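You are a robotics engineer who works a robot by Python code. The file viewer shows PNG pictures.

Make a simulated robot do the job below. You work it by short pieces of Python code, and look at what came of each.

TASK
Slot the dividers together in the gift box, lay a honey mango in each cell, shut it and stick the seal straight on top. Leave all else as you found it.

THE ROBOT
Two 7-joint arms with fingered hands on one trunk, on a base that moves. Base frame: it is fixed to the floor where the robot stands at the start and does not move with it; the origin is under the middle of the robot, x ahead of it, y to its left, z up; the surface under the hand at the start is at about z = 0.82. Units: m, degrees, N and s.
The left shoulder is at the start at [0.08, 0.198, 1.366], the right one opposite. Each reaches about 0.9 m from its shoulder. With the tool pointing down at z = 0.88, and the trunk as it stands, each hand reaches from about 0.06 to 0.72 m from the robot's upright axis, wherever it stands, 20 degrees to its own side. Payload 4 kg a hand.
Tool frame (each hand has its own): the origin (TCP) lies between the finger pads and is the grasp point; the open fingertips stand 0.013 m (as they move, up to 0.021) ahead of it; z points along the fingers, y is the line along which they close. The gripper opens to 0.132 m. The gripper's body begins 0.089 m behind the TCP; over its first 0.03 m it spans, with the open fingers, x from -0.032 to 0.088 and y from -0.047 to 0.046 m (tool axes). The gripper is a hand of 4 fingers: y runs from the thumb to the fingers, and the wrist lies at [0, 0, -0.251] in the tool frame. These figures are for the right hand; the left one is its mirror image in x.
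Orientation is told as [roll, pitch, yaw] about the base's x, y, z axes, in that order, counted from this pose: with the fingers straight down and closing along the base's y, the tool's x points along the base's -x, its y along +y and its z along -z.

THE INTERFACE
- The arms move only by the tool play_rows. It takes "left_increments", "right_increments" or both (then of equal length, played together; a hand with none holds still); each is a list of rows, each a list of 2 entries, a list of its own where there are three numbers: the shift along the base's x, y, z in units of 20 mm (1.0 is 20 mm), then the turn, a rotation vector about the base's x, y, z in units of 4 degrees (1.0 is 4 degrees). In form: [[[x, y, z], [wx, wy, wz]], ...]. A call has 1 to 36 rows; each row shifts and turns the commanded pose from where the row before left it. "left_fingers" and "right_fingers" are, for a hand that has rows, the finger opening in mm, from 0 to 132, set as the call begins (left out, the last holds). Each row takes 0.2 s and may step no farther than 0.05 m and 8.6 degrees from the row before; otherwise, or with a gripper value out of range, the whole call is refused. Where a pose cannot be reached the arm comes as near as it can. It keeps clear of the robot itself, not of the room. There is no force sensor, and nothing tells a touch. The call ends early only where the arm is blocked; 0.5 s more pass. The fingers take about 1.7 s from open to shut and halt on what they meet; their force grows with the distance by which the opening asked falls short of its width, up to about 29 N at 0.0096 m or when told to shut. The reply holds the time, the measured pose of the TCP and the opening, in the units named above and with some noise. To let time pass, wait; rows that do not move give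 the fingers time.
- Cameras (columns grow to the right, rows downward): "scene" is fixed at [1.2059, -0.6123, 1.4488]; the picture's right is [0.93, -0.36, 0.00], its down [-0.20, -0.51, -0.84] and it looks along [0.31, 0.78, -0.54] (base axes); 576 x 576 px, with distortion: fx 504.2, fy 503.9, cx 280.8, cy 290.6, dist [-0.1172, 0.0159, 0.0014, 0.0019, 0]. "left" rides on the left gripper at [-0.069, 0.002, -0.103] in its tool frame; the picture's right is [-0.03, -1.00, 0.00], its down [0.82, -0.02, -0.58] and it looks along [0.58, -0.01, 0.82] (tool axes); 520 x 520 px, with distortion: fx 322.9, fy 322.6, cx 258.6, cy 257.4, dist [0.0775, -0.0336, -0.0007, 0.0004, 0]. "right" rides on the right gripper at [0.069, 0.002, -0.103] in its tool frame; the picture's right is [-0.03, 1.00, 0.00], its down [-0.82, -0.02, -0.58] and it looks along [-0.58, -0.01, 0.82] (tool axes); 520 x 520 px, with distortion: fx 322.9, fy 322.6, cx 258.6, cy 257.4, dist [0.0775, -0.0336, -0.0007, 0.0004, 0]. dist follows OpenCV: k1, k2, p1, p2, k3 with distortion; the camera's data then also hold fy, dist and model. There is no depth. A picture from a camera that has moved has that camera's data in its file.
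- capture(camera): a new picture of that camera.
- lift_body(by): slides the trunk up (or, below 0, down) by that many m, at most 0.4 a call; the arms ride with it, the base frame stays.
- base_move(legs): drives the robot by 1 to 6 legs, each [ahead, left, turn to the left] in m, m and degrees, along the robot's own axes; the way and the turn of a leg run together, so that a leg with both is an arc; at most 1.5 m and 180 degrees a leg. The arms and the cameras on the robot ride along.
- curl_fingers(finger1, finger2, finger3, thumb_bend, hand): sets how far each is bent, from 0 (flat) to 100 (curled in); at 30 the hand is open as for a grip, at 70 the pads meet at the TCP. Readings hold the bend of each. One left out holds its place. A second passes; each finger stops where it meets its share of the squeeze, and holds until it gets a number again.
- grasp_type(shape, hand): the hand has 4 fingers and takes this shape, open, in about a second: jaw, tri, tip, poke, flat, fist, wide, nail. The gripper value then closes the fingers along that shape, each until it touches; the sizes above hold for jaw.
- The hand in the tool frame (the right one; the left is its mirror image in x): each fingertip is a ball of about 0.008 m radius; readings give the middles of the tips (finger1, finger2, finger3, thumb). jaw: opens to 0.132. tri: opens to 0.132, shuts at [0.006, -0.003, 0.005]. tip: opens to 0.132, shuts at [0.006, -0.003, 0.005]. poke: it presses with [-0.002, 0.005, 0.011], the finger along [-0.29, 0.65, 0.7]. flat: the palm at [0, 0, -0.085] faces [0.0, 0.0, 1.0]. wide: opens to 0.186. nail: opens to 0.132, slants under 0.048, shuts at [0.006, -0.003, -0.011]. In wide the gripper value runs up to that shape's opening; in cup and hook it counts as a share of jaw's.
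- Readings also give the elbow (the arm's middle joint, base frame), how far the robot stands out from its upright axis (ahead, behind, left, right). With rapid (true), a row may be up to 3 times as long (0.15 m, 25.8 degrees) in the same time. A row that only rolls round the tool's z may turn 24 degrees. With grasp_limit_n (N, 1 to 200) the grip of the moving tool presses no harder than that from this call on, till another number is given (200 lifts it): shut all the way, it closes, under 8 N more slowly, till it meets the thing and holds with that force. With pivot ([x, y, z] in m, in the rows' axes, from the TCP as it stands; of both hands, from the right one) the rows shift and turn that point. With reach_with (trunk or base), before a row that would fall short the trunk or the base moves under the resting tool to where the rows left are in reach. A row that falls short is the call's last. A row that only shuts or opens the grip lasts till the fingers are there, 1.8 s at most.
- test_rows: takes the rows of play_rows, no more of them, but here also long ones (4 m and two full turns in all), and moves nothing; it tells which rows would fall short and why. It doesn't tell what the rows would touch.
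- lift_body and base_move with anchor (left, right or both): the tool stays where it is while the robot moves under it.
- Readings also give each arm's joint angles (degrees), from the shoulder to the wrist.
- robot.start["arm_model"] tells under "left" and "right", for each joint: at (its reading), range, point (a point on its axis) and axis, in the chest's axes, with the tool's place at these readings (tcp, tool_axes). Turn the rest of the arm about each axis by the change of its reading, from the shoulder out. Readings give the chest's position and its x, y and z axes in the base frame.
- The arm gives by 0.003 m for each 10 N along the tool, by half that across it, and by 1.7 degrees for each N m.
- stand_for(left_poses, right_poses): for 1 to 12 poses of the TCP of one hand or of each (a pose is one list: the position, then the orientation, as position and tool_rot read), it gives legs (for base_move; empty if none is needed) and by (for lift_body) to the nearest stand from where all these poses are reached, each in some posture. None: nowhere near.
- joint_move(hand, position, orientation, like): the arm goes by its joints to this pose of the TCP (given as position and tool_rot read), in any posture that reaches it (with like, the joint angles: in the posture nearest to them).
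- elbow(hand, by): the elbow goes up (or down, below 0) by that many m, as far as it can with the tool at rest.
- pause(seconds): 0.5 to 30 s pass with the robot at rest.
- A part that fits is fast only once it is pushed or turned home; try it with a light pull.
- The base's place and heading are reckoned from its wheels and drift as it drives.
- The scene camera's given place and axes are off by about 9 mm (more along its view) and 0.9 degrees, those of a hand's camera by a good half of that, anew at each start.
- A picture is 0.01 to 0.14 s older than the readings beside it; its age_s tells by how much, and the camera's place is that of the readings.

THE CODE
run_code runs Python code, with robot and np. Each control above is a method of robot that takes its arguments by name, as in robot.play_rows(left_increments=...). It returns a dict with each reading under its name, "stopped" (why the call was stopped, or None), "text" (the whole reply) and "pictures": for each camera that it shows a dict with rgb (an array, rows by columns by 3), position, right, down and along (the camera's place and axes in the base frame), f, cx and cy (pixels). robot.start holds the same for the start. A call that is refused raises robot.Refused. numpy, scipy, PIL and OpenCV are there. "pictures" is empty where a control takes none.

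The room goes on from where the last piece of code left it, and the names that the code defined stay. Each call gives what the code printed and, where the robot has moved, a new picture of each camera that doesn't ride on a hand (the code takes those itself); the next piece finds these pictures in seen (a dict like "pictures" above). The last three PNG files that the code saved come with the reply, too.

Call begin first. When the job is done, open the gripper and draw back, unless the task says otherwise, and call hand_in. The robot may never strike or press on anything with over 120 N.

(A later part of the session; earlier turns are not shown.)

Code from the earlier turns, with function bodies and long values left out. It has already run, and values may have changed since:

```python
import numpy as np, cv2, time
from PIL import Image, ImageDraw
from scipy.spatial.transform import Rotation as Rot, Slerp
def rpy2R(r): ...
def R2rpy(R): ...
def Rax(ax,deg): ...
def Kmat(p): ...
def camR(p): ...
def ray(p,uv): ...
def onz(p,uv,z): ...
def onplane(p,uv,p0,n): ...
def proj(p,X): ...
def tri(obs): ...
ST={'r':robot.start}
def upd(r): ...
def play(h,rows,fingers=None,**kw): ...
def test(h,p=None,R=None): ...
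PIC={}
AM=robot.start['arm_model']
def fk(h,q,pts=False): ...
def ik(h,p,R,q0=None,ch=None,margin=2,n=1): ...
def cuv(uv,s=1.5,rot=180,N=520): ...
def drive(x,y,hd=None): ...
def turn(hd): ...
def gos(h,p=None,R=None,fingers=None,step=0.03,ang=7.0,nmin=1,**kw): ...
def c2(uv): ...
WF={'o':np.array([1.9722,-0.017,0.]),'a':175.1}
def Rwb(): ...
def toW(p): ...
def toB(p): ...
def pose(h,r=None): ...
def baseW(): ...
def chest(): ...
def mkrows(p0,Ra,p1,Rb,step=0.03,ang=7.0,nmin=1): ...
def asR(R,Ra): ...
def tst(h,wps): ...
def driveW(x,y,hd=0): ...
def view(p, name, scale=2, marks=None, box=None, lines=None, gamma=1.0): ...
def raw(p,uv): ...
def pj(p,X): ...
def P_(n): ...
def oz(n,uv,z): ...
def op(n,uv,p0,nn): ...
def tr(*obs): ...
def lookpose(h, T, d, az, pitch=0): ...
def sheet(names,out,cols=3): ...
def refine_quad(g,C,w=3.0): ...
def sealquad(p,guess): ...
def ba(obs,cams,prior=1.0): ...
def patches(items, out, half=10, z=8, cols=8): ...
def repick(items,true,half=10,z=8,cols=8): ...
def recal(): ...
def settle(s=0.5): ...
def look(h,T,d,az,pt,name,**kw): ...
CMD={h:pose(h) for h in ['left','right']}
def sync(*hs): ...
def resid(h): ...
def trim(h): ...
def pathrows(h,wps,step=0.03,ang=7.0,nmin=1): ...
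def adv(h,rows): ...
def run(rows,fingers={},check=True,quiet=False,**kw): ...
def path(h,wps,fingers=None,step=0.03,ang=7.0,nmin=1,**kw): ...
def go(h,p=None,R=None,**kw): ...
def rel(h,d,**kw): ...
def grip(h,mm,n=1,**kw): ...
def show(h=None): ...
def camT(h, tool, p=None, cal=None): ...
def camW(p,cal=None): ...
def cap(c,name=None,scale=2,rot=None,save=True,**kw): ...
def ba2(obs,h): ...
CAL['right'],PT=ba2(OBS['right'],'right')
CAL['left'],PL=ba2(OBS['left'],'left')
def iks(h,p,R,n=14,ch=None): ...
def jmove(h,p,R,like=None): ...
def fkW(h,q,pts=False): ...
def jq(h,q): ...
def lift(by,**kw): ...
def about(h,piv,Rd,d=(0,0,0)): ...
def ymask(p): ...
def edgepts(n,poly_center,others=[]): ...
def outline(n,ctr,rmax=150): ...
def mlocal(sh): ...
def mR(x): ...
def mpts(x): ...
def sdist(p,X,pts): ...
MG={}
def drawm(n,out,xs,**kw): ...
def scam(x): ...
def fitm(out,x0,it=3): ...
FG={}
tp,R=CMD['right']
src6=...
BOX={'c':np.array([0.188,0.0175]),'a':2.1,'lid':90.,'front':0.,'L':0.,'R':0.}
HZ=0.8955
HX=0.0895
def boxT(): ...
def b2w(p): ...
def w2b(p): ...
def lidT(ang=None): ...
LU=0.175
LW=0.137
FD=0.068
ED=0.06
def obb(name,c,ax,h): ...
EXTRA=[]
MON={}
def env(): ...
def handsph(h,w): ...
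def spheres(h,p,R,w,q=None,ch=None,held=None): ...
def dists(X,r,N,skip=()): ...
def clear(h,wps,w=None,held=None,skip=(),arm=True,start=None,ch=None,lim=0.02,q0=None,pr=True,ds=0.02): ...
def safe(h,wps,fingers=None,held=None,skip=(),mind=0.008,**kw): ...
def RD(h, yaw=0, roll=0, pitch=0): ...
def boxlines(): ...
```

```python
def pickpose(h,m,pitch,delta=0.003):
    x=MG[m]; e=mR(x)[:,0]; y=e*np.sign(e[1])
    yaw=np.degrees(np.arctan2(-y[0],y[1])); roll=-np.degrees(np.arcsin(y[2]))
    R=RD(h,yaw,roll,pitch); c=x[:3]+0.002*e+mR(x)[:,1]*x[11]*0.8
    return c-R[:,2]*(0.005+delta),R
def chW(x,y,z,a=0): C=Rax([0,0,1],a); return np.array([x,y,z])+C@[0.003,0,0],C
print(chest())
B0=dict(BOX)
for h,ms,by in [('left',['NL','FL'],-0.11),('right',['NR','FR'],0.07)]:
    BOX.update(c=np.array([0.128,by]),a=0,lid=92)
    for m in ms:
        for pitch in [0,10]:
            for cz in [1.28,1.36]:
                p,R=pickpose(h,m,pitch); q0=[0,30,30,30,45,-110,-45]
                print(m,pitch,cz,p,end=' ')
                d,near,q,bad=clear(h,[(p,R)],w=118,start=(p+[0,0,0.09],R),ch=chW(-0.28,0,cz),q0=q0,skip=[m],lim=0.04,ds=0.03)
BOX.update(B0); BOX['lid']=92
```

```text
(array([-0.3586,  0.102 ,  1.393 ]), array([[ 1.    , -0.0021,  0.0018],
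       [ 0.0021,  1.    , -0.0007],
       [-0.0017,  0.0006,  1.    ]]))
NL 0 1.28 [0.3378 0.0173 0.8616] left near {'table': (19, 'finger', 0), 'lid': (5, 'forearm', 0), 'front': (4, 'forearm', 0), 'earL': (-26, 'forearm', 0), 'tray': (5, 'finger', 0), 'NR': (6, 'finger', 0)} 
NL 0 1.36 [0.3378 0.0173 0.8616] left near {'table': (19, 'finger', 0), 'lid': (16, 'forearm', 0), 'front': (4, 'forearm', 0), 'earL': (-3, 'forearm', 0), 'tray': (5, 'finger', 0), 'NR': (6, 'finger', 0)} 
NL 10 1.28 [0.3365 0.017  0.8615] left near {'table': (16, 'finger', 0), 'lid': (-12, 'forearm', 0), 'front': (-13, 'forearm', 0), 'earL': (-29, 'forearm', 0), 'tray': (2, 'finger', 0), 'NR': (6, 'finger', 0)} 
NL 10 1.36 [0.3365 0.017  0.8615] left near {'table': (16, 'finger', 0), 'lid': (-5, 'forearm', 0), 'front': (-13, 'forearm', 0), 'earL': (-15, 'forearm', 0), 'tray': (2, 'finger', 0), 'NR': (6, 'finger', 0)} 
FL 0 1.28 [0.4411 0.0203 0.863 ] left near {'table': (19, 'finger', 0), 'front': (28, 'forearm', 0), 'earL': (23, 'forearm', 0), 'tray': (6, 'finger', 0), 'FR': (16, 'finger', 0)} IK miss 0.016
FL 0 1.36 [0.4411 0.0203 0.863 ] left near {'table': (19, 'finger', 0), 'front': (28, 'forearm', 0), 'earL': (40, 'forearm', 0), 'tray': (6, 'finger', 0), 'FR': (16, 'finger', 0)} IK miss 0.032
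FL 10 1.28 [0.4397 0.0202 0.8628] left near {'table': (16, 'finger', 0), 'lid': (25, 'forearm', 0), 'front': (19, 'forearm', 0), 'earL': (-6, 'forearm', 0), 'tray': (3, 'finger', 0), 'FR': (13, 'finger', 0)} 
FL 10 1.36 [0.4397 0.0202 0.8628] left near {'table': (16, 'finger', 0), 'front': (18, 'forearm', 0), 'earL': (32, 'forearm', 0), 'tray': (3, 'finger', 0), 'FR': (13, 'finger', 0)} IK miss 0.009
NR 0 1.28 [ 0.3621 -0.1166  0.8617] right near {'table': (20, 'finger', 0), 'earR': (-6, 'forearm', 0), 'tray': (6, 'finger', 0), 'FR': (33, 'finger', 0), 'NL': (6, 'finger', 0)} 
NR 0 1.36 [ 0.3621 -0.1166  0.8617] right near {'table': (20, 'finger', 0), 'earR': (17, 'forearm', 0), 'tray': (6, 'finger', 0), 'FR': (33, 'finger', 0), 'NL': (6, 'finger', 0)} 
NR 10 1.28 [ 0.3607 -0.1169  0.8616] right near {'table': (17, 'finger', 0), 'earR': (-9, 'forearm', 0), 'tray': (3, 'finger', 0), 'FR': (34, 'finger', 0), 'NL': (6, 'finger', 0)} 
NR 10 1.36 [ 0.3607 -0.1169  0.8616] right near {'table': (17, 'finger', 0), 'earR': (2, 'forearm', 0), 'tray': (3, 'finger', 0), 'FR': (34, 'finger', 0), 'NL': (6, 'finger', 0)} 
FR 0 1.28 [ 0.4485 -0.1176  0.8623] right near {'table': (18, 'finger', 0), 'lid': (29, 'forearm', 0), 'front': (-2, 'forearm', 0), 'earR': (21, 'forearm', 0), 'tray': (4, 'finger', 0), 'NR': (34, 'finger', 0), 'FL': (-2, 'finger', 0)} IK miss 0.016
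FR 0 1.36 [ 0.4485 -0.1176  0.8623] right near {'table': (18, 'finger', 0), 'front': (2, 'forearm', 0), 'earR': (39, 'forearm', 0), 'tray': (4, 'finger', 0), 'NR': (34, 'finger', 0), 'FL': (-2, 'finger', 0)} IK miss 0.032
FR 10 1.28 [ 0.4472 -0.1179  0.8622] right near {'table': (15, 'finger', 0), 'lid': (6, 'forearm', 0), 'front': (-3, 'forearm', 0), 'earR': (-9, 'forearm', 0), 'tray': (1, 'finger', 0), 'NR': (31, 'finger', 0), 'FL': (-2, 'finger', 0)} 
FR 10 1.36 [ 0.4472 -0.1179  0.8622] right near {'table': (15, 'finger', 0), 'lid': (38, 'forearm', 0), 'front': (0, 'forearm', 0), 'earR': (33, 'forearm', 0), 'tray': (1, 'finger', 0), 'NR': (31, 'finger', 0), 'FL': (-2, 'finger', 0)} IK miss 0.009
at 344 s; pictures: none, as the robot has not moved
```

```python
B0=dict(BOX)
for h,ms,by,base in [('left',['NL','FL'],-0.105,(-0.30,0.24,-30)),('right',['NR','FR'],0.03,(-0.30,-0.28,30))]:
    BOX.update(c=np.array([0.135,by]),a=0,lid=92); s=1 if h=='left' else -1
    for m in ms:
        for pitch in [0,6]:
            for cz in [1.30,1.38]:
                p,R=pickpose(h,m,pitch); q0=[0,30,30,30,45,-110,-45]
                print(m,pitch,cz,end=' ')
                d,near,q,bad=clear(h,[(p,R)],w=118,start=(p+[0,0,0.09],R),ch=chW(base[0],base[1],cz,base[2]),q0=q0,skip=[m,'table','tray','NR','NL','FR','FL'],lim=0.05,ds=0.03); print('      ',np.round(q))
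    for cx in [-0.044,0.04]:
        p=b2w([cx,s*0.065,0.875]); R=RD(h,0,s*13,8 if cx>0 else 0)
        for cz in [1.30,1.38]:
            print('cell',cx,cz,end=' ')
            d,near,q,bad=clear(h,[(p,R)],w=106,start=(p+[0,0,0.08],R),ch=chW(base[0],base[1],cz,base[2]),q0=[-20,-20,70,50,45,-110,-45],skip=['table','divL','divS','wallL','wallR'],lim=0.03,ds=0.03); print('      ',np.round(q))
BOX.update(B0)
```

```text
NL 0 1.3 left near {'lid': (15, 'cam', 0), 'front': (23, 'forearm', 0), 'earL': (-8, 'forearm', 0)} 
       [  -4.   31.   35.   28.   40. -107.  -11.]
NL 0 1.38 left near {'lid': (15, 'cam', 0), 'front': (23, 'forearm', 0), 'earL': (12, 'forearm', 0)} 
       [ -4.  38.  19.  25.  33. -91. -19.]
NL 6 1.3 left near {'wallB': (49, 'cam', 0), 'lid': (3, 'cam', 0), 'front': (6, 'forearm', 0), 'earL': (-19, 'forearm', 0)} 
       [  -6.   24.   39.   35.   35. -106.   -9.]
NL 6 1.38 left near {'wallB': (49, 'cam', 0), 'lid': (3, 'cam', 0), 'front': (5, 'forearm', 0), 'earL': (-2, 'forearm', 0)} 
       [ -6.  30.  25.  31.  28. -90. -16.]
FL 0 1.3 left near {} IK miss 0.017
       [  1.  73. -12.  19.  31. -81. -35.]
FL 0 1.38 left near {} IK miss 0.036
       [  1.  65. -12.  19.  26. -63. -42.]
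FL 6 1.3 left near {'earL': (43, 'forearm', 0)} IK miss 0.005
       [  0.  73. -12.  19.  27. -80. -34.]
FL 6 1.38 left near {} IK miss 0.024
       [ -0.  64. -12.  19.  22. -62. -40.]
cell -0.044 1.3 left near {'wallF': (17, 'finger', 0)} 
       [ -28.  -17.   77.   43.   44. -112.    5.]
cell -0.044 1.38 left near {'wallF': (17, 'finger', 0)} 
       [-28. -14.  66.  40.  37. -98.  -3.]
cell 0.04 1.3 left near {'wallB': (22, 'finger', 0), 'lid': (6, 'bump', 0), 'front': (14, 'bump', 0), 'earL': (24, 'finger', 0)} 
       [ -23.   -8.   70.   40.   35. -106.   -3.]
cell 0.04 1.38 left near {'wallB': (22, 'finger', 0), 'lid': (6, 'bump', 0), 'front': (14, 'bump', 0), 'earL': (24, 'finger', 0)} 
       [-23.  -5.  58.  39.  29. -92.  -9.]
NR 0 1.3 right near {'earR': (8, 'forearm', 0)} 
       [   3.   32.   33.   29.   45. -113.  -35.]
NR 0 1.38 right near {'earR': (28, 'forearm', 0)} 
       [  3.  40.  17.  25.  37. -95. -45.]
NR 6 1.3 right near {'lid': (44, 'forearm', 0), 'front': (44, 'forearm', 0), 'earR': (-1, 'forearm', 0)} 
       [   2.   23.   38.   37.   41. -110.  -35.]
NR 6 1.38 right near {'lid': (45, 'cam', 0), 'front': (44, 'forearm', 0), 'earR': (13, 'forearm', 0)} 
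       [  2.  28.  25.  34.  34. -94. -43.]
FR 0 1.3 right near {'front': (27, 'forearm', 0), 'earR': (31, 'forearm', 0)} IK miss 0.026
       [ -0.  73. -12.  19.  16. -88. -42.]
FR 0 1.38 right near {'front': (30, 'forearm', 0), 'earR': (48, 'forearm', 0)} IK miss 0.044
       [  0.  65. -12.  19.  10. -71. -47.]
FR 6 1.3 right near {'lid': (43, 'forearm', 0), 'front': (20, 'forearm', 0), 'earR': (26, 'forearm', 0)} IK miss 0.013
       [ -1.  73. -12.  19.  14. -87. -41.]
FR 6 1.38 right near {'front': (23, 'forearm', 0), 'earR': (42, 'forearm', 0)} IK miss 0.031
       [ -1.  65. -12.  19.   7. -70. -46.]
cell -0.044 1.3 right near {'wallF': (17, 'finger', 0)} 
       [ -25.  -26.   82.   47.   45. -113.    3.]
cell -0.044 1.38 right near {'wallF': (17, 'finger', 0)} 
       [-25. -23.  70.  45.  38. -99.  -5.]
cell 0.04 1.3 right near {'wallB': (22, 'finger', 0), 'lid': (6, 'bump', 0), 'front': (14, 'bump', 0), 'earR': (24, 'finger', 0)} 
       [ -20.  -16.   75.   45.   36. -107.   -5.]
cell 0.04 1.38 right near {'wallB': (22, 'finger', 0), 'lid': (6, 'bump', 0), 'front': (14, 'bump', 0), 'earR': (24, 'finger', 0)} 
       [-20. -13.  62.  44.  30. -94. -12.]
at 344 s; pictures: none, as the robot has not moved
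```

```python
EARP=np.array([(0.003,0.0),(0.004,0.008),(0.028,0.037),(0.0765,0.058),(0.1455,0.058),(0.171,0.004),(0.171,0.0)])
def polyfill(P,s=0.005):
    G=np.array([(a,b) for a in np.arange(P[:,0].min(),P[:,0].max(),s*2) for b in np.arange(P[:,1].min(),P[:,1].max(),s*2) if cv2.pointPolygonTest(P.astype(np.float32),(float(a),float(b)),False)>=0])
    E=np.vstack([np.linspace(P[i-1],P[i],int(np.linalg.norm(P[i]-P[i-1])/s)+2) for i in range(len(P))]); return np.vstack([G,E])
EARG=polyfill(EARP)
def earpts(k,P=None,ang=None,lid=None):
    H,u,y,n=lidT(lid); s=1 if k=='L' else -1; f=np.radians(BOX[k] if ang is None else ang); d=s*y*np.cos(f)-n*np.sin(f); P=EARG if P is None else np.atleast_2d(P)
    return H+s*y*LW+P[:,:1]*u+P[:,1:]*d
_d0=dists
def dists(X,r,N,skip=()):
    out=_d0(X,r,N,tuple(skip)+('earL','earR'))
    for k in 'LR':
        if 'ear'+k in skip: continue
        d=np.linalg.norm(X[:,None]-earpts(k)[None],axis=2).min(1)-r-0.0015; i=d.argmin(); out['ear'+k]=(d[i],N[i])
    return out
_b0=boxlines
def boxlines():
    L=_b0(); return L[:4]+[earpts('L',EARP),earpts('R',EARP)]+L[6:]
safe('right',[([0.1,-0.3,1.02],RD('right',45))],fingers=132)
G=b2w([-0.044,0.144,0.88])
safe('left',[([0.09,0.12,1.04],Rax([1,0,0],-20)@rpy2R([0,0,90])),([0.1,0.17,1.0],RD('left',-45)),(G+[0,0,0.09],RD('left',2.1))],fingers=34)
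safe('left',[(G+[0,0,0.04],None)]); settle(); show()
cap('left','n1',lines=boxlines(),gamma=0.7);
```

```text
right near {} 
right near {} 
left near {} 
left near {} 
left near {} 
left [0.1384 0.1611 0.9201] [   0.    -0.2 -177.7] w 0.0347 bend [60.0, 60.0, 60.0, 59.0] res [-0.3  1.3  0.1 -0.   0.2  0.2] q [-18.4, -11.7, 76.2, 28.3, 37.4, -113.5, -32.2]
right [ 0.1001 -0.3017  1.0211] [ 0.3  0.  45.2] w 0.1315 bend [30.0, 30.0, 30.0, 30.0] res [ 0.1 -1.7  1.1  0.2  0.2  0.2] q [28.7, -14.6, 87.6, 33.7, 51.3, -136.2, -112.6]
baseW [-0.3591  0.1018  0.2   ] trunk [-0.808, 0.032] t 354.2
at 354 s; pictures: scene, n1.png
```

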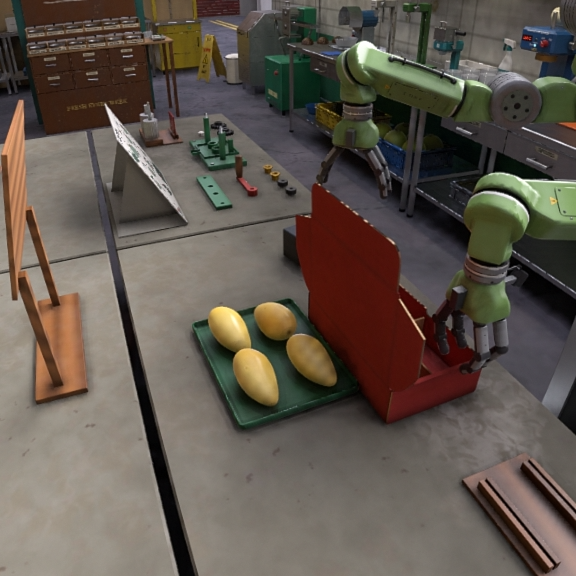

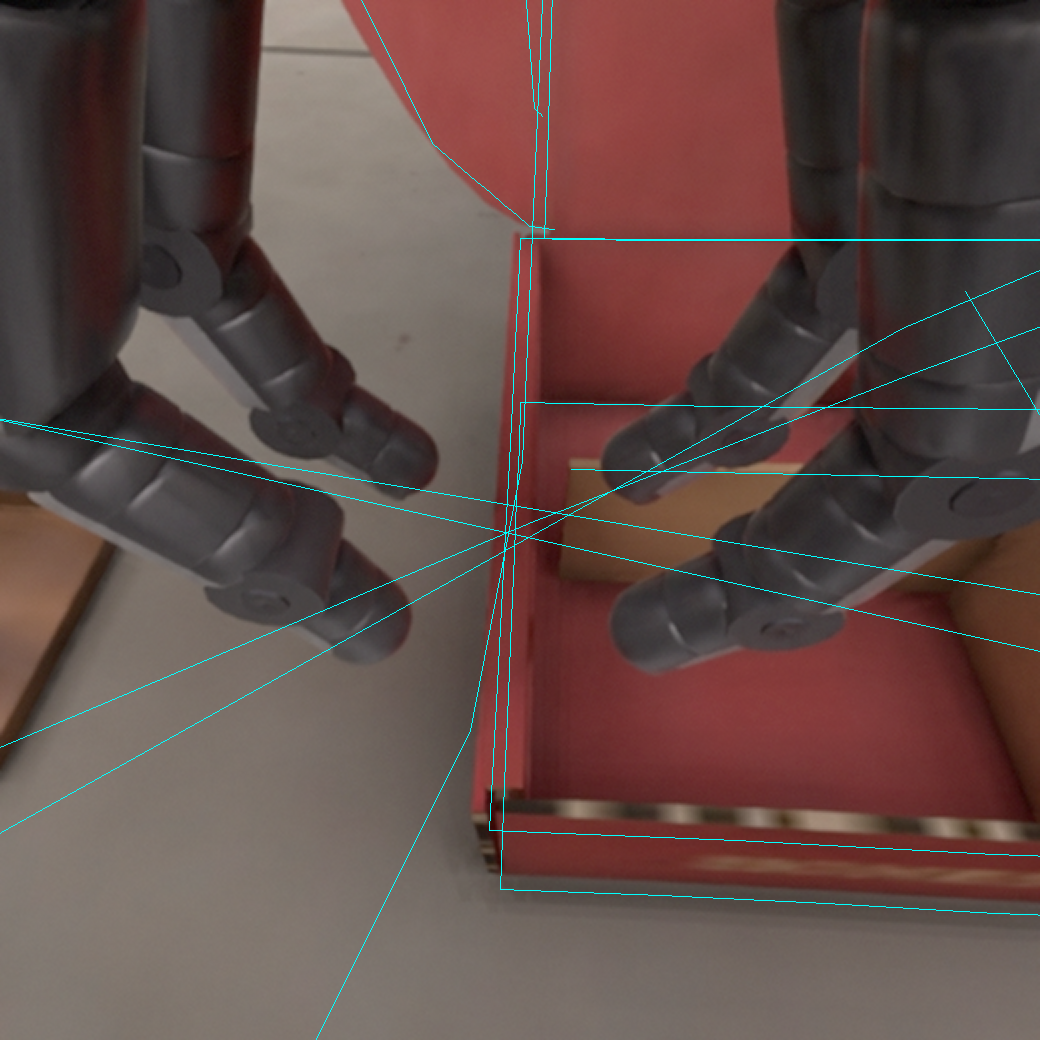

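```python
_v0=view
def view(p,name,scale=2,marks=None,box=None,lines=None,gamma=1.0):
    if lines is not None:
        LL=[]
        for L in lines:
            L=np.array(L,float); pts=np.concatenate([np.linspace(L[i],L[i+1],24) for i in range(len(L)-1)])
            c=(pts-p['position'])@camR(p); ok=(c[:,2]>0.02)&(np.hypot(c[:,0],c[:,1])<1.2*c[:,2])
            LL+=[pts[i:i+2] for i in range(len(pts)-1) if ok[i] and ok[i+1]]
        im=_v0(p,name,scale,marks,box,None,gamma); d=ImageDraw.Draw(im); N=p['rgb'].shape[0]
        b=box or (0,0,2*N,2*N); s=im.width/(b[2]-b[0])
        if LL:
            U=(pj(p,np.concatenate(LL))+.5-np.array(b[:2]))*s-.5
            for i in range(0,len(U),2): d.line([tuple(U[i]),tuple(U[i+1])],fill='cyan')
        im.save(name+'.png'); return im
    return _v0(p,name,scale,marks,box,None,gamma)
A=oz('n1',(527,236),0.894); B=oz('n1',(499.5,790),0.894); print(A,B,np.degrees(np.arctan2(*(A-B)[1::-1])),oz('n1',(472,813),0.894),oz('n1',(1030,838),0.894),oz('n1',(570,465),0.8825))
BOX.update(c=np.array([0.1895,0.0185]),a=2.0)
G=b2w([-0.045,0.1445,0.88]); print(G)
go('left',G+[0,0,0.03],RD('left',2.0)); go('left',G,step=0.01); grip('left',0,grasp_limit_n=15); settle(); show('left')
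cap('left','n2',save=False)
def slide(h,c,a,step=0.008):
    Rd=Rax([0,0,1],a-BOX['a']); p,R=about(h,np.r_[BOX['c'],0],Rd,np.r_[np.array(c)-BOX['c'],0]); go(h,p,R,step=step,ang=1); BOX.update(c=np.array(c,float),a=a)
slide('left',[0.135,0.0],0.5); settle(); cap('left','n3',lines=boxlines(),gamma=0.7)
slide('left',[0.135,-0.105],0.5); settle(); show('left'); cap('right','n4',lines=boxlines(),gamma=0.8); cap('scene','s2',lines=boxlines());
```

```text
[0.2758 0.1668 0.894 ] [0.0978 0.1608 0.894 ] 1.9111170492778764 [0.0937 0.1653 0.894 ] [0.0972 0.0708 0.894 ] [0.1854 0.1494 0.8825]
[0.1395 0.1613 0.88  ]
left [0.1413 0.1622 0.8815] [   0.    -0.1 -177.7] w 0.0075 bend [70.0, 69.0, 69.0, 67.0] res [ 1.8  0.8  1.5 -0.   0.1  0.3] q [-18.1, -9.0, 69.6, 26.6, 33.4, -105.5, -36.3]
left [0.0911 0.0396 0.8803] [   0.3   -0.3 -179.2] w 0.0075 bend [70.0, 69.0, 69.0, 67.0] res [ 2.4  0.5  0.3 -0.3  0.3  0.3] q [-35.0, -5.7, 68.8, 22.9, 32.9, -103.9, -21.8]
at 364 s; pictures: scene, n3.png, n4.png, s2.png
```

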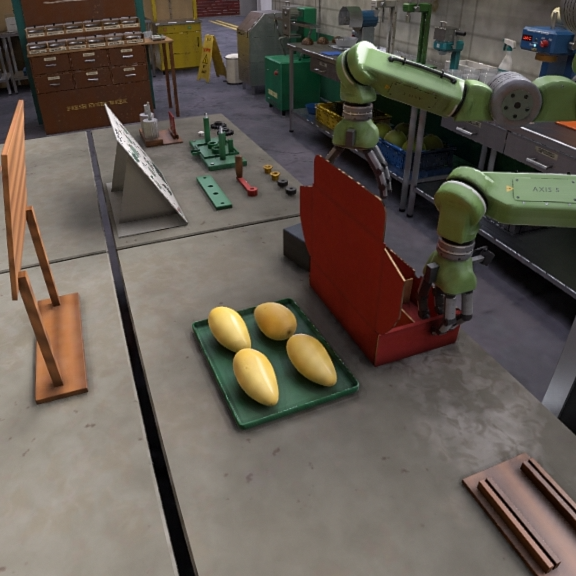

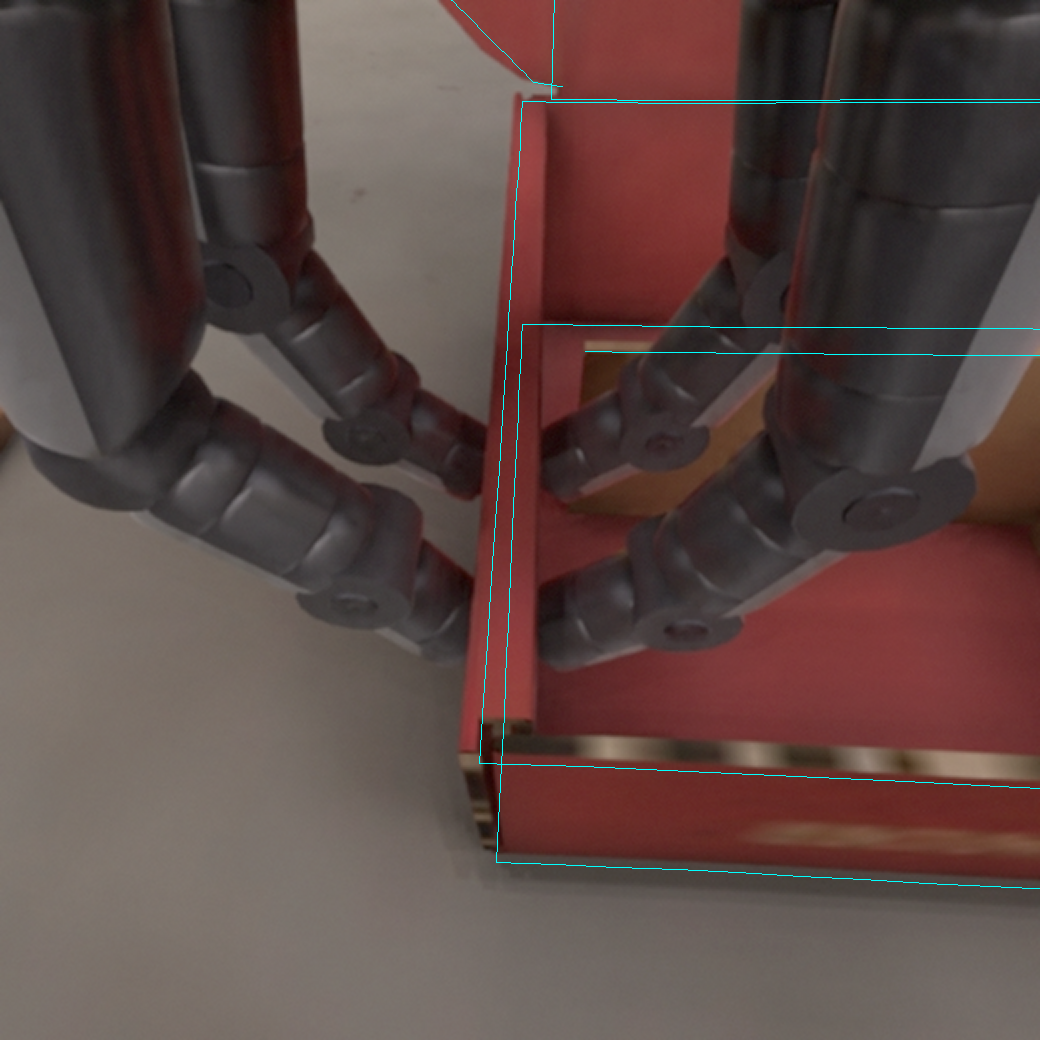

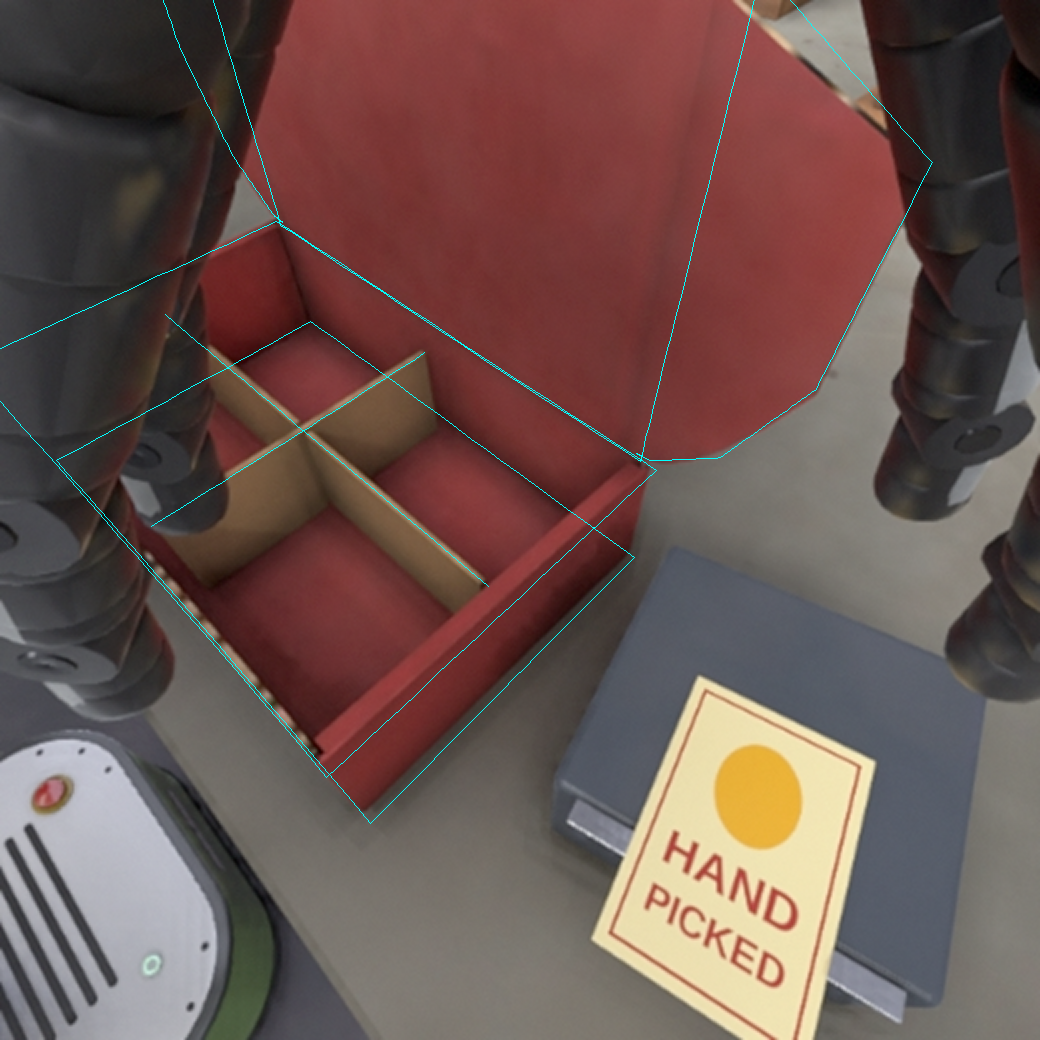

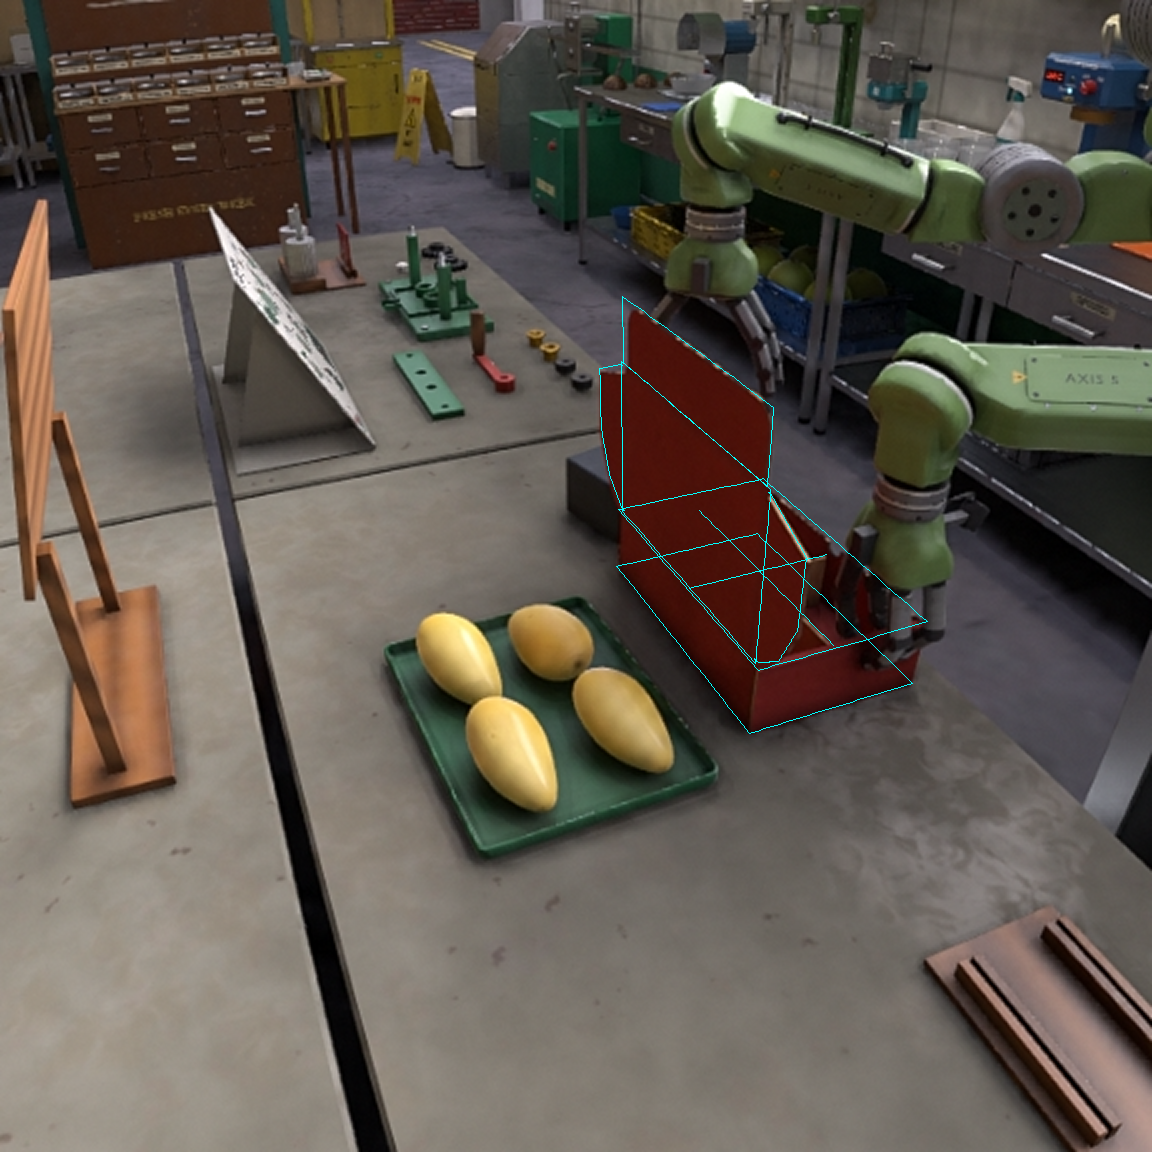

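```python
grip('left',30,n=3); rel('left',[0,0,0.05],step=0.012); trim('left')
BOX.update(c=np.array([0.136,-0.103]),cross=(0.0005,-0.001))
G=b2w([0.0005,-0.001,0.875])
safe('left',[(G+[0,0,0.05],RD('left',0.5))],fingers=24); settle()
cap('left','n5',lines=boxlines(),gamma=0.7); print(G); show('left')
```

```text
trim left [0.5052 0.7429 0.1991 0.0282 0.0603 0.1206] 33
left near {} 
left near {} 
[ 0.1365 -0.104   0.875 ]
left [ 0.1378 -0.1046  0.9232] [  -0.1   -0.2 -179.3] w 0.0246 bend [63.0, 63.0, 63.0, 62.0] res [ 1.3 -0.6 -1.8  0.1  0.2  0.2] q [-44.1, 40.2, 34.5, 8.6, 30.9, -100.1, -14.4]
at 370 s; pictures: scene, n5.png
```

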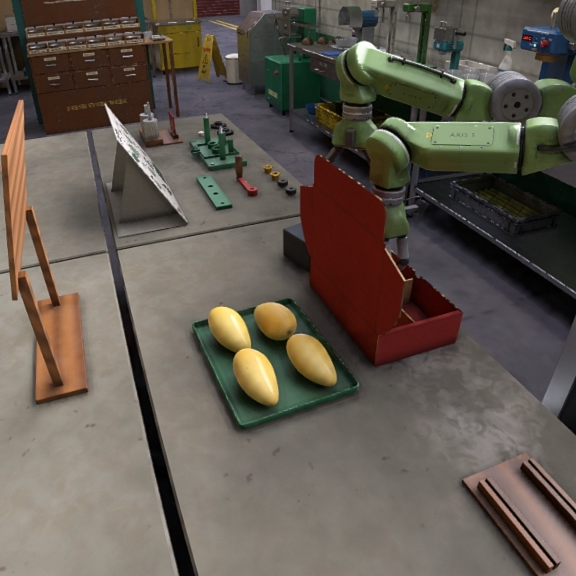

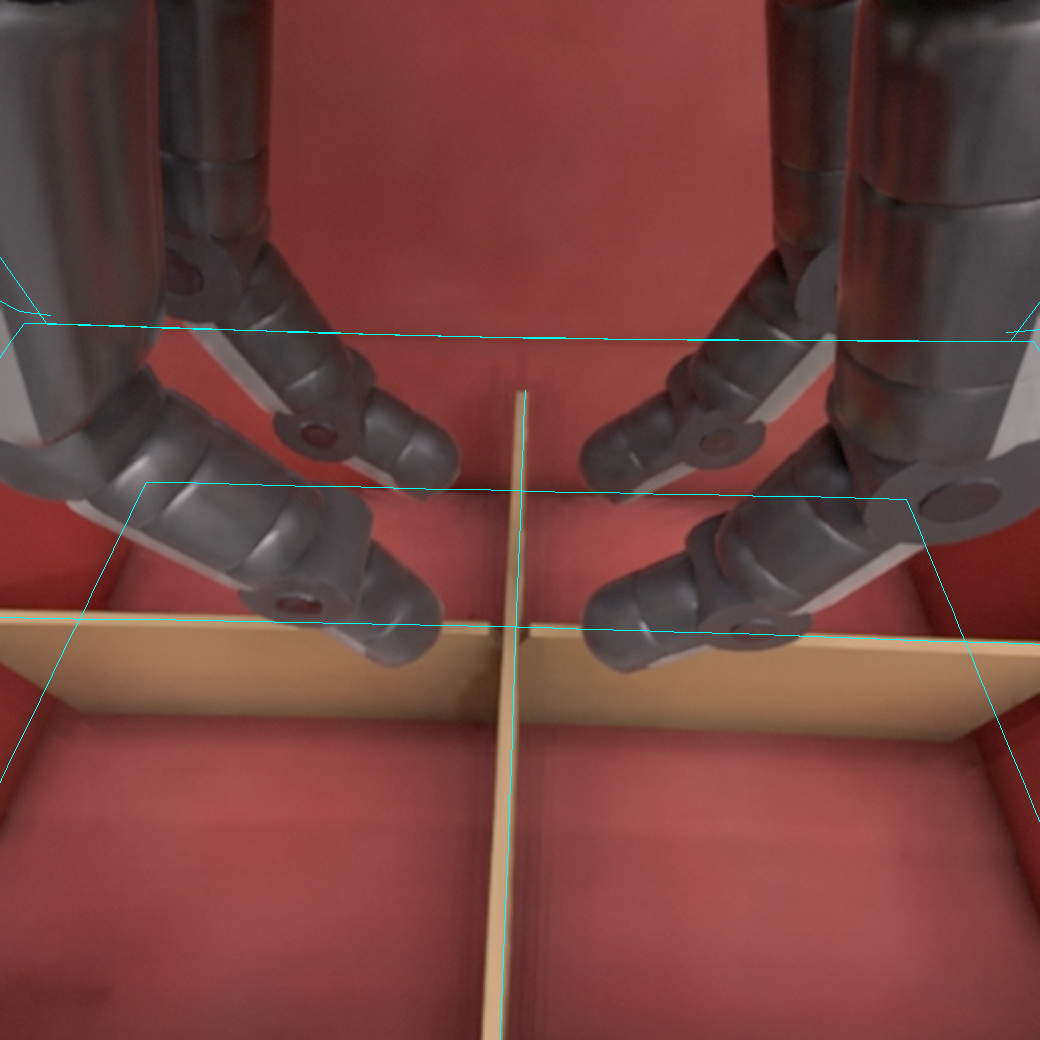

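```python
go('left',G+[0,0.001,0.002],step=0.012); grip('left',0,grasp_limit_n=8); rel('left',[0,-0.0065,0],step=0.002); settle(); grip('left',20,n=3)
rel('left',[0,0,0.05],step=0.012); BOX['cross']=(0.0005,-0.0065)
safe('left',[([0.11,-0.07,0.98],RD('left',0))],fingers=118); settle()
cap('left','n6',lines=boxlines(),gamma=0.7); show()
```

```text
left near {} 
left near {} 
left [ 0.1119 -0.0694  0.9791] [  -0.1   -0.2 -179.9] w 0.1186 bend [34.0, 34.0, 34.0, 34.0] res [ 1.9  0.6 -0.9  0.1  0.2  0.1] q [-43.5, 20.0, 59.4, 16.6, 40.0, -118.3, -6.4]
right [ 0.1012 -0.3029  1.0209] [ 0.3  0.1 45.2] w 0.1315 bend [30.0, 30.0, 30.0, 30.0] res [ 1.2 -2.9  0.9  0.1  0.3  0.2] q [28.7, -15.5, 94.3, 26.1, 49.1, -133.1, -114.7]
baseW [-0.3591  0.1018  0.2   ] trunk [-0.799, 0.041] t 379.6
at 380 s; pictures: scene, n6.png
```

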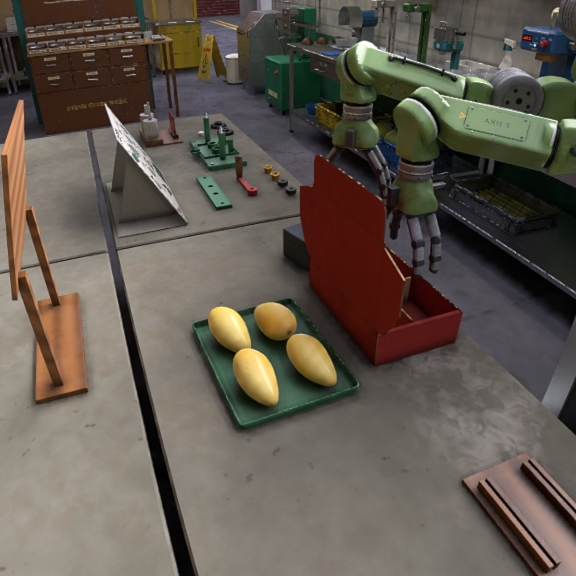

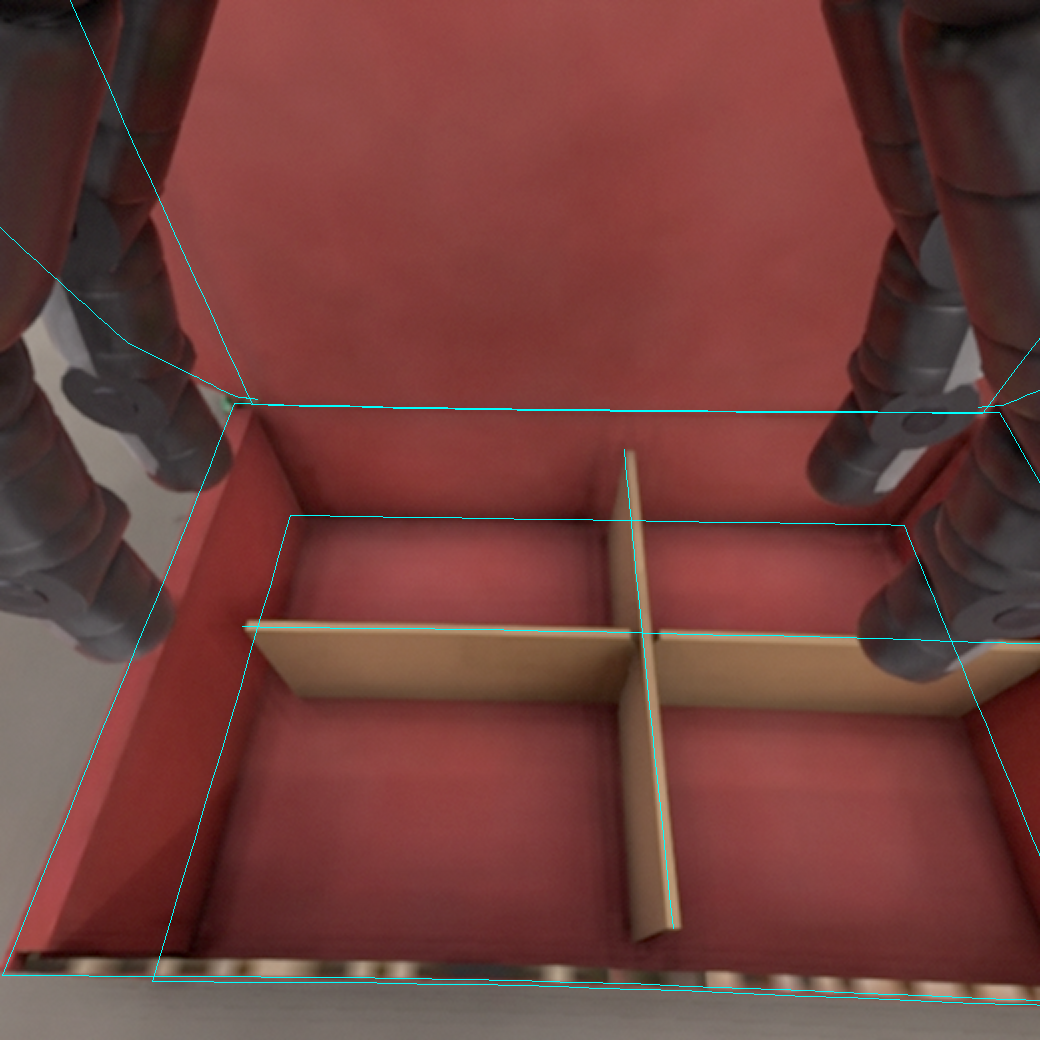

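```python
def basego(x,y,hd,turn_first=True,mind=0.03):
    b=baseW(); seq=[(b[0],b[1],hd),(x,y,hd)] if turn_first else [(x,y,b[2]),(x,y,hd)]
    c0,C0=chest(); prev=b
    for h in CMD:
        w=ST['r'][h+'_gripper_width']*1000; worst=(9,); prev=b
        for s in seq:
            for t in np.linspace(0,1,10):
                v=prev+(np.array(s)-prev)*t; Rd=Rax([0,0,1],v[2]-b[2]); T=lambda p:Rd@(p-np.r_[b[:2],0])+np.r_[v[:2],0]
                D=dists(*spheres(h,T(CMD[h][0]),Rd@CMD[h][1],w,np.array(ST['r'][h+'_joint angles']),(T(c0),Rd@C0)))
                k=min(D,key=lambda k:D[k][0]); worst=min(worst,(D[k][0],k,D[k][1]))
            prev=np.array(s)
        print(h,worst)
        if worst[0]<mind: raise RuntimeError('too near')
    t=float(hd-b[2]); d=Rax([0,0,1],-(hd if turn_first else b[2]))@np.array([x-b[0],y-b[1],0]); L=[[0,0,t],[float(d[0]),float(d[1]),0]]
    L=[l for l in (L if turn_first else L[::-1]) if abs(l[2])>0.2 or np.hypot(l[0],l[1])>0.002]
    upd(robot.base_move(legs=L)); sync(); show()
safe('left',[([0.09,0.25,1.0],None),([0.02,0.52,1.02],RD('left',30))])
basego(-0.305,0.19,-40)
```

```text
left near {} 
STOPPED: stopped in row 16 (left hand): the arm was blocked (arm near the robot's body); the commanded pose is now the measured one
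off aim left [  49.6 -195.1  -15.2   -0.4    0.1  -21.6]
t: 383.1
left_position: [1.8751, -0.3348, 1.0048]
left_tool_rot: [0.4, -0.2, 3.5]
left_gripper_width: 0.1187
left_shape: jaw
left_bend: [34.0, 34.0, 34.0, 34.0]
left_fingertips: [[-0.018, 0.0673, 0.0046], [0.0182, 0.067, 0.0062], [0.0179, -0.0676, 0.006], [-0.0183, -0.0674, 0.0057]]
left_joint angles: [4.3, -40.7, 96.2, 53.5, 54.9, -140.7, -31.4]
left_elbow: [2.1742, -0.3391, 1.1903]
right_position: [1.8969, 0.2932, 1.0208]
right_tool_rot: [0.3, 0.2, -139.7]
right_gripper_width: 0.1315
right_shape: jaw
right_bend: [30.0, 30.0, 30.0, 30.0]
right_fingertips: [[0.0177, 0.0739, 0.0057], [-0.0177, 
Traceback (most recent call last):
  File "code72", line 18, in <module>
    safe('left',[([0.09,0.25,1.0],None),([0.02,0.52,1.02],RD('left',30))])
    ~~~~^^^^^^^^^^^^^^^^^^^^^^^^^^^^^^^^^^^^^^^^^^^^^^^^^^^^^^^^^^^^^^^^^^
RuntimeError: stopped: stopped in row 16 (left hand): the arm was blocked (arm near the robot's body); the commanded pose is now the measured one
at 383 s; pictures: scene
```

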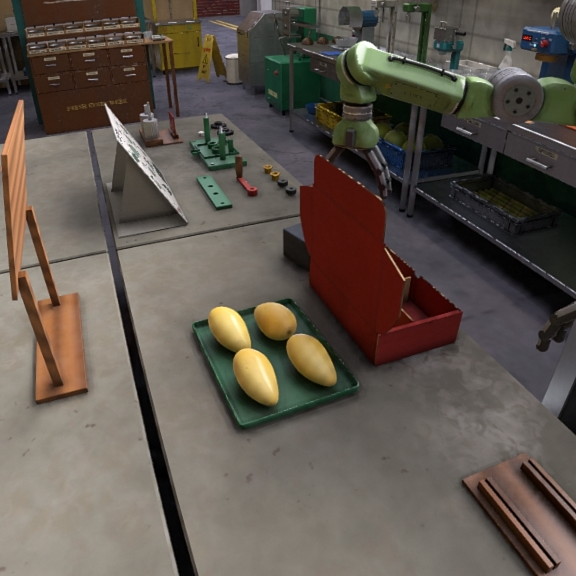

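```python
safe('left',[([0.14,0.33,1.0],RD('left',10)),([0.13,0.5,1.0],RD('left',20))])
basego(-0.295,0.17,-28)
cap('left','r1',marks=[PL['Bl'],PL['Br'],[0.4958,0.094,0.8314],[0.2812,0.0904,0.833]]); cap('right','r2',marks=list(PT.values()),lines=boxlines());
```

```text
left near {} 
left (np.float64(0.05307611246855185), 'earL', 'finger')
right (np.float64(0.06876472394856), 'earR', 'finger')
left [0.326  0.2912 0.9973] [  0.1   0.  171.6] w 0.1187 bend [34.0, 34.0, 34.0, 34.0] res [0. 0. 0. 0. 0. 0.] q [25.8, -7.3, 79.1, 35.0, 50.8, -135.8, -45.3]
right [-0.0757 -0.4     1.0236] [ 0.2  0.3 17.1] w 0.1315 bend [30.0, 30.0, 30.0, 30.0] res [0. 0. 0. 0. 0. 0.] q [28.7, -15.4, 96.6, 23.6, 48.9, -132.7, -115.0]
baseW [ -0.2978   0.1694 -28.1   ] trunk [-0.793, 0.047] t 389.2
at 389 s; pictures: scene, r1.png, r2.png
```

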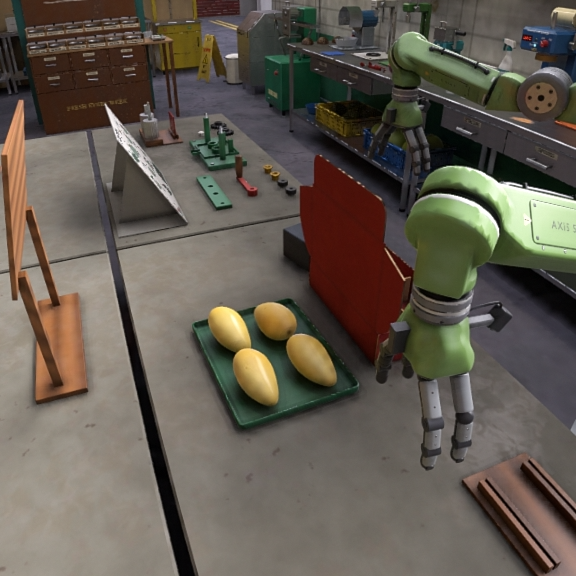

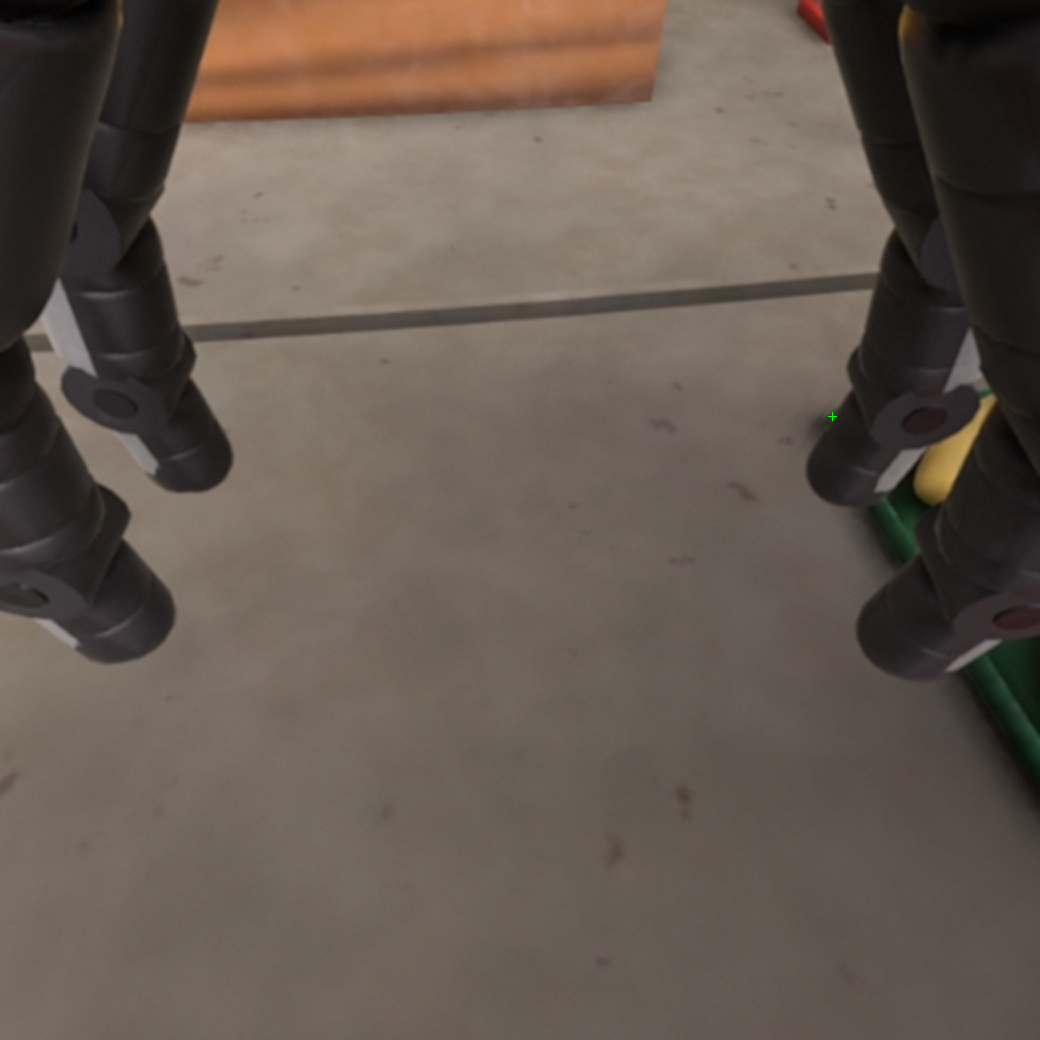

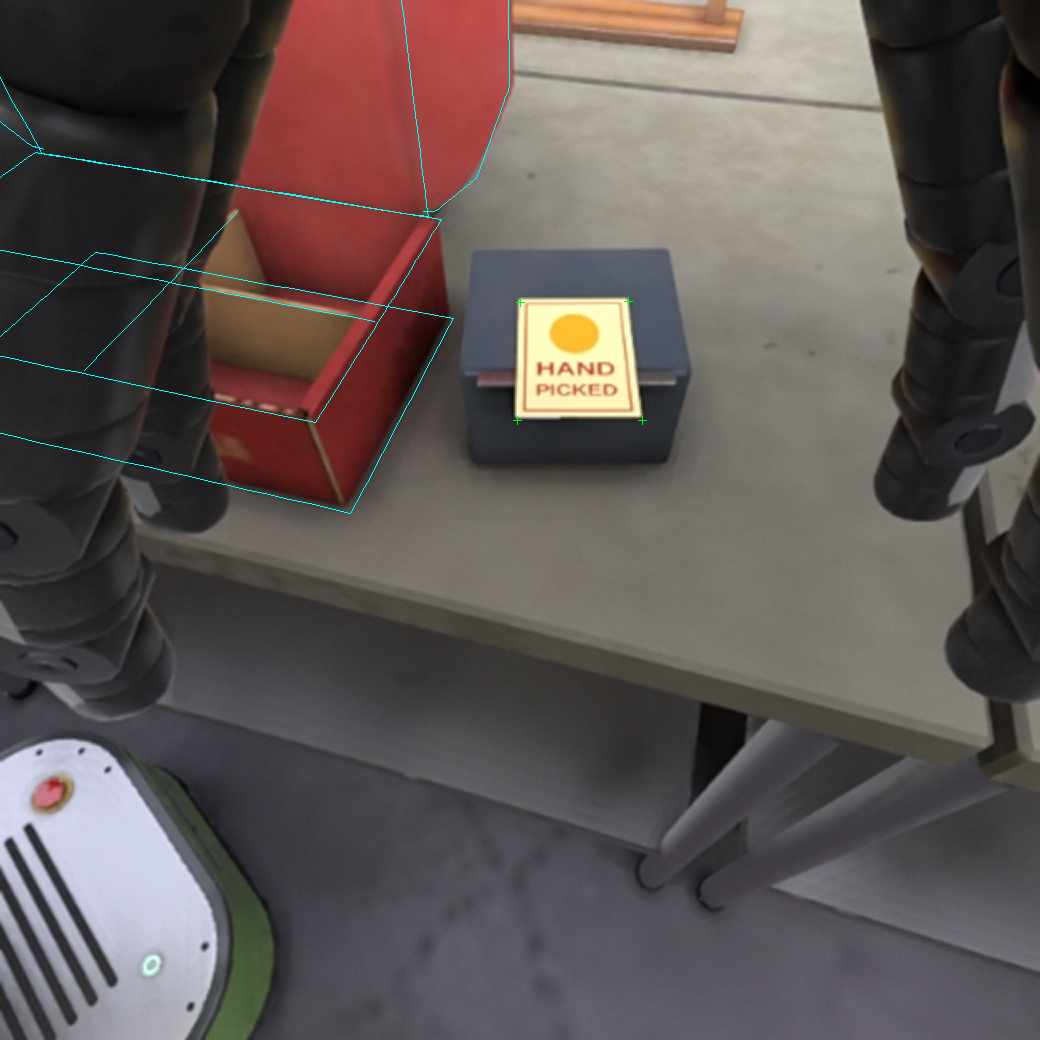

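```python
def register(pairs):
    # pairs: (where the picture now puts it, where it truly is)
    A=np.array([a[:2] for a,b in pairs]); B=np.array([b[:2] for a,b in pairs]); a0,b0=A.mean(0),B.mean(0); H=(A-a0).T@(B-b0)
    th=np.degrees(np.arctan2(H[0,1]-H[1,0],H[0,0]+H[1,1])); Rd=Rax([0,0,1],th); t=np.r_[b0,0]-Rd@np.r_[a0,0]
    print('turn',round(th,2),'shift at mean',b0-a0,'res mm',np.round(1000*(A@Rd[:2,:2].T+t[:2]-B).T,1))
    WF['a']=WF['a']-th; WF['o']=WF['o']-Rwb()@t
    for h in CMD: CMD[h]=(Rd@CMD[h][0]+t,Rd@CMD[h][1])
SEAL=np.array([PT[f'seal{i}'] for i in range(4)])
def sealpairs(n):
    q=sealquad(PIC[n],SEAL); return [(onz(PIC[n],q[i],0.8964),SEAL[i]) for i in range(4)]
SPOT=[(oz('m4',a,0.8195)+oz('m2',b,0.8195))/2 if b else oz('m4',a,0.8195) for a,b in [((352,581),(313,740)),((246,597),(171,767)),((553,732),None),((567,797),None),((377,643),(340,850))]]
pairs=[(oz('r1',uv,0.8195),S) for uv,S in zip([(740,490),(662,424),(683,797),(615,850),(683,560)],SPOT)]+sealpairs('r2')
register(pairs)
p,R=pickpose('left','NL',0); print(p,R2rpy(R))
clear('left',[(p+[0.02,0.18,0.11],R),(p+[0,0,0.1],R),(p,R)],w=118,lim=0.04,skip=['NL'])
print(tst('left',[(p+[0.02,0.18,0.11],R),(p+[0,0,0.1],R),(p,R)]))
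```

```text
turn -0.13 shift at mean [-0.0016 -0.0015] res mm [[-0.1  0.2  0.3 -0.9 -0.7  0.9  1.2  0.2 -1.1]
 [ 0.5 -0.9 -0.3 -0.7 -1.2  1.1  0.6  0.3  0.7]]
[0.3378 0.0173 0.8616] [   8.8048    0.     -169.348 ]
left near {'table': (19, 'finger', 2), 'lid': (14, 'cam', 2), 'front': (13, 'cam', 1), 'tray': (5, 'finger', 2), 'NR': (6, 'finger', 2), 'earL': (17, 'cam', 1)} 
every row is in reach
at 389 s; pictures: scene
```

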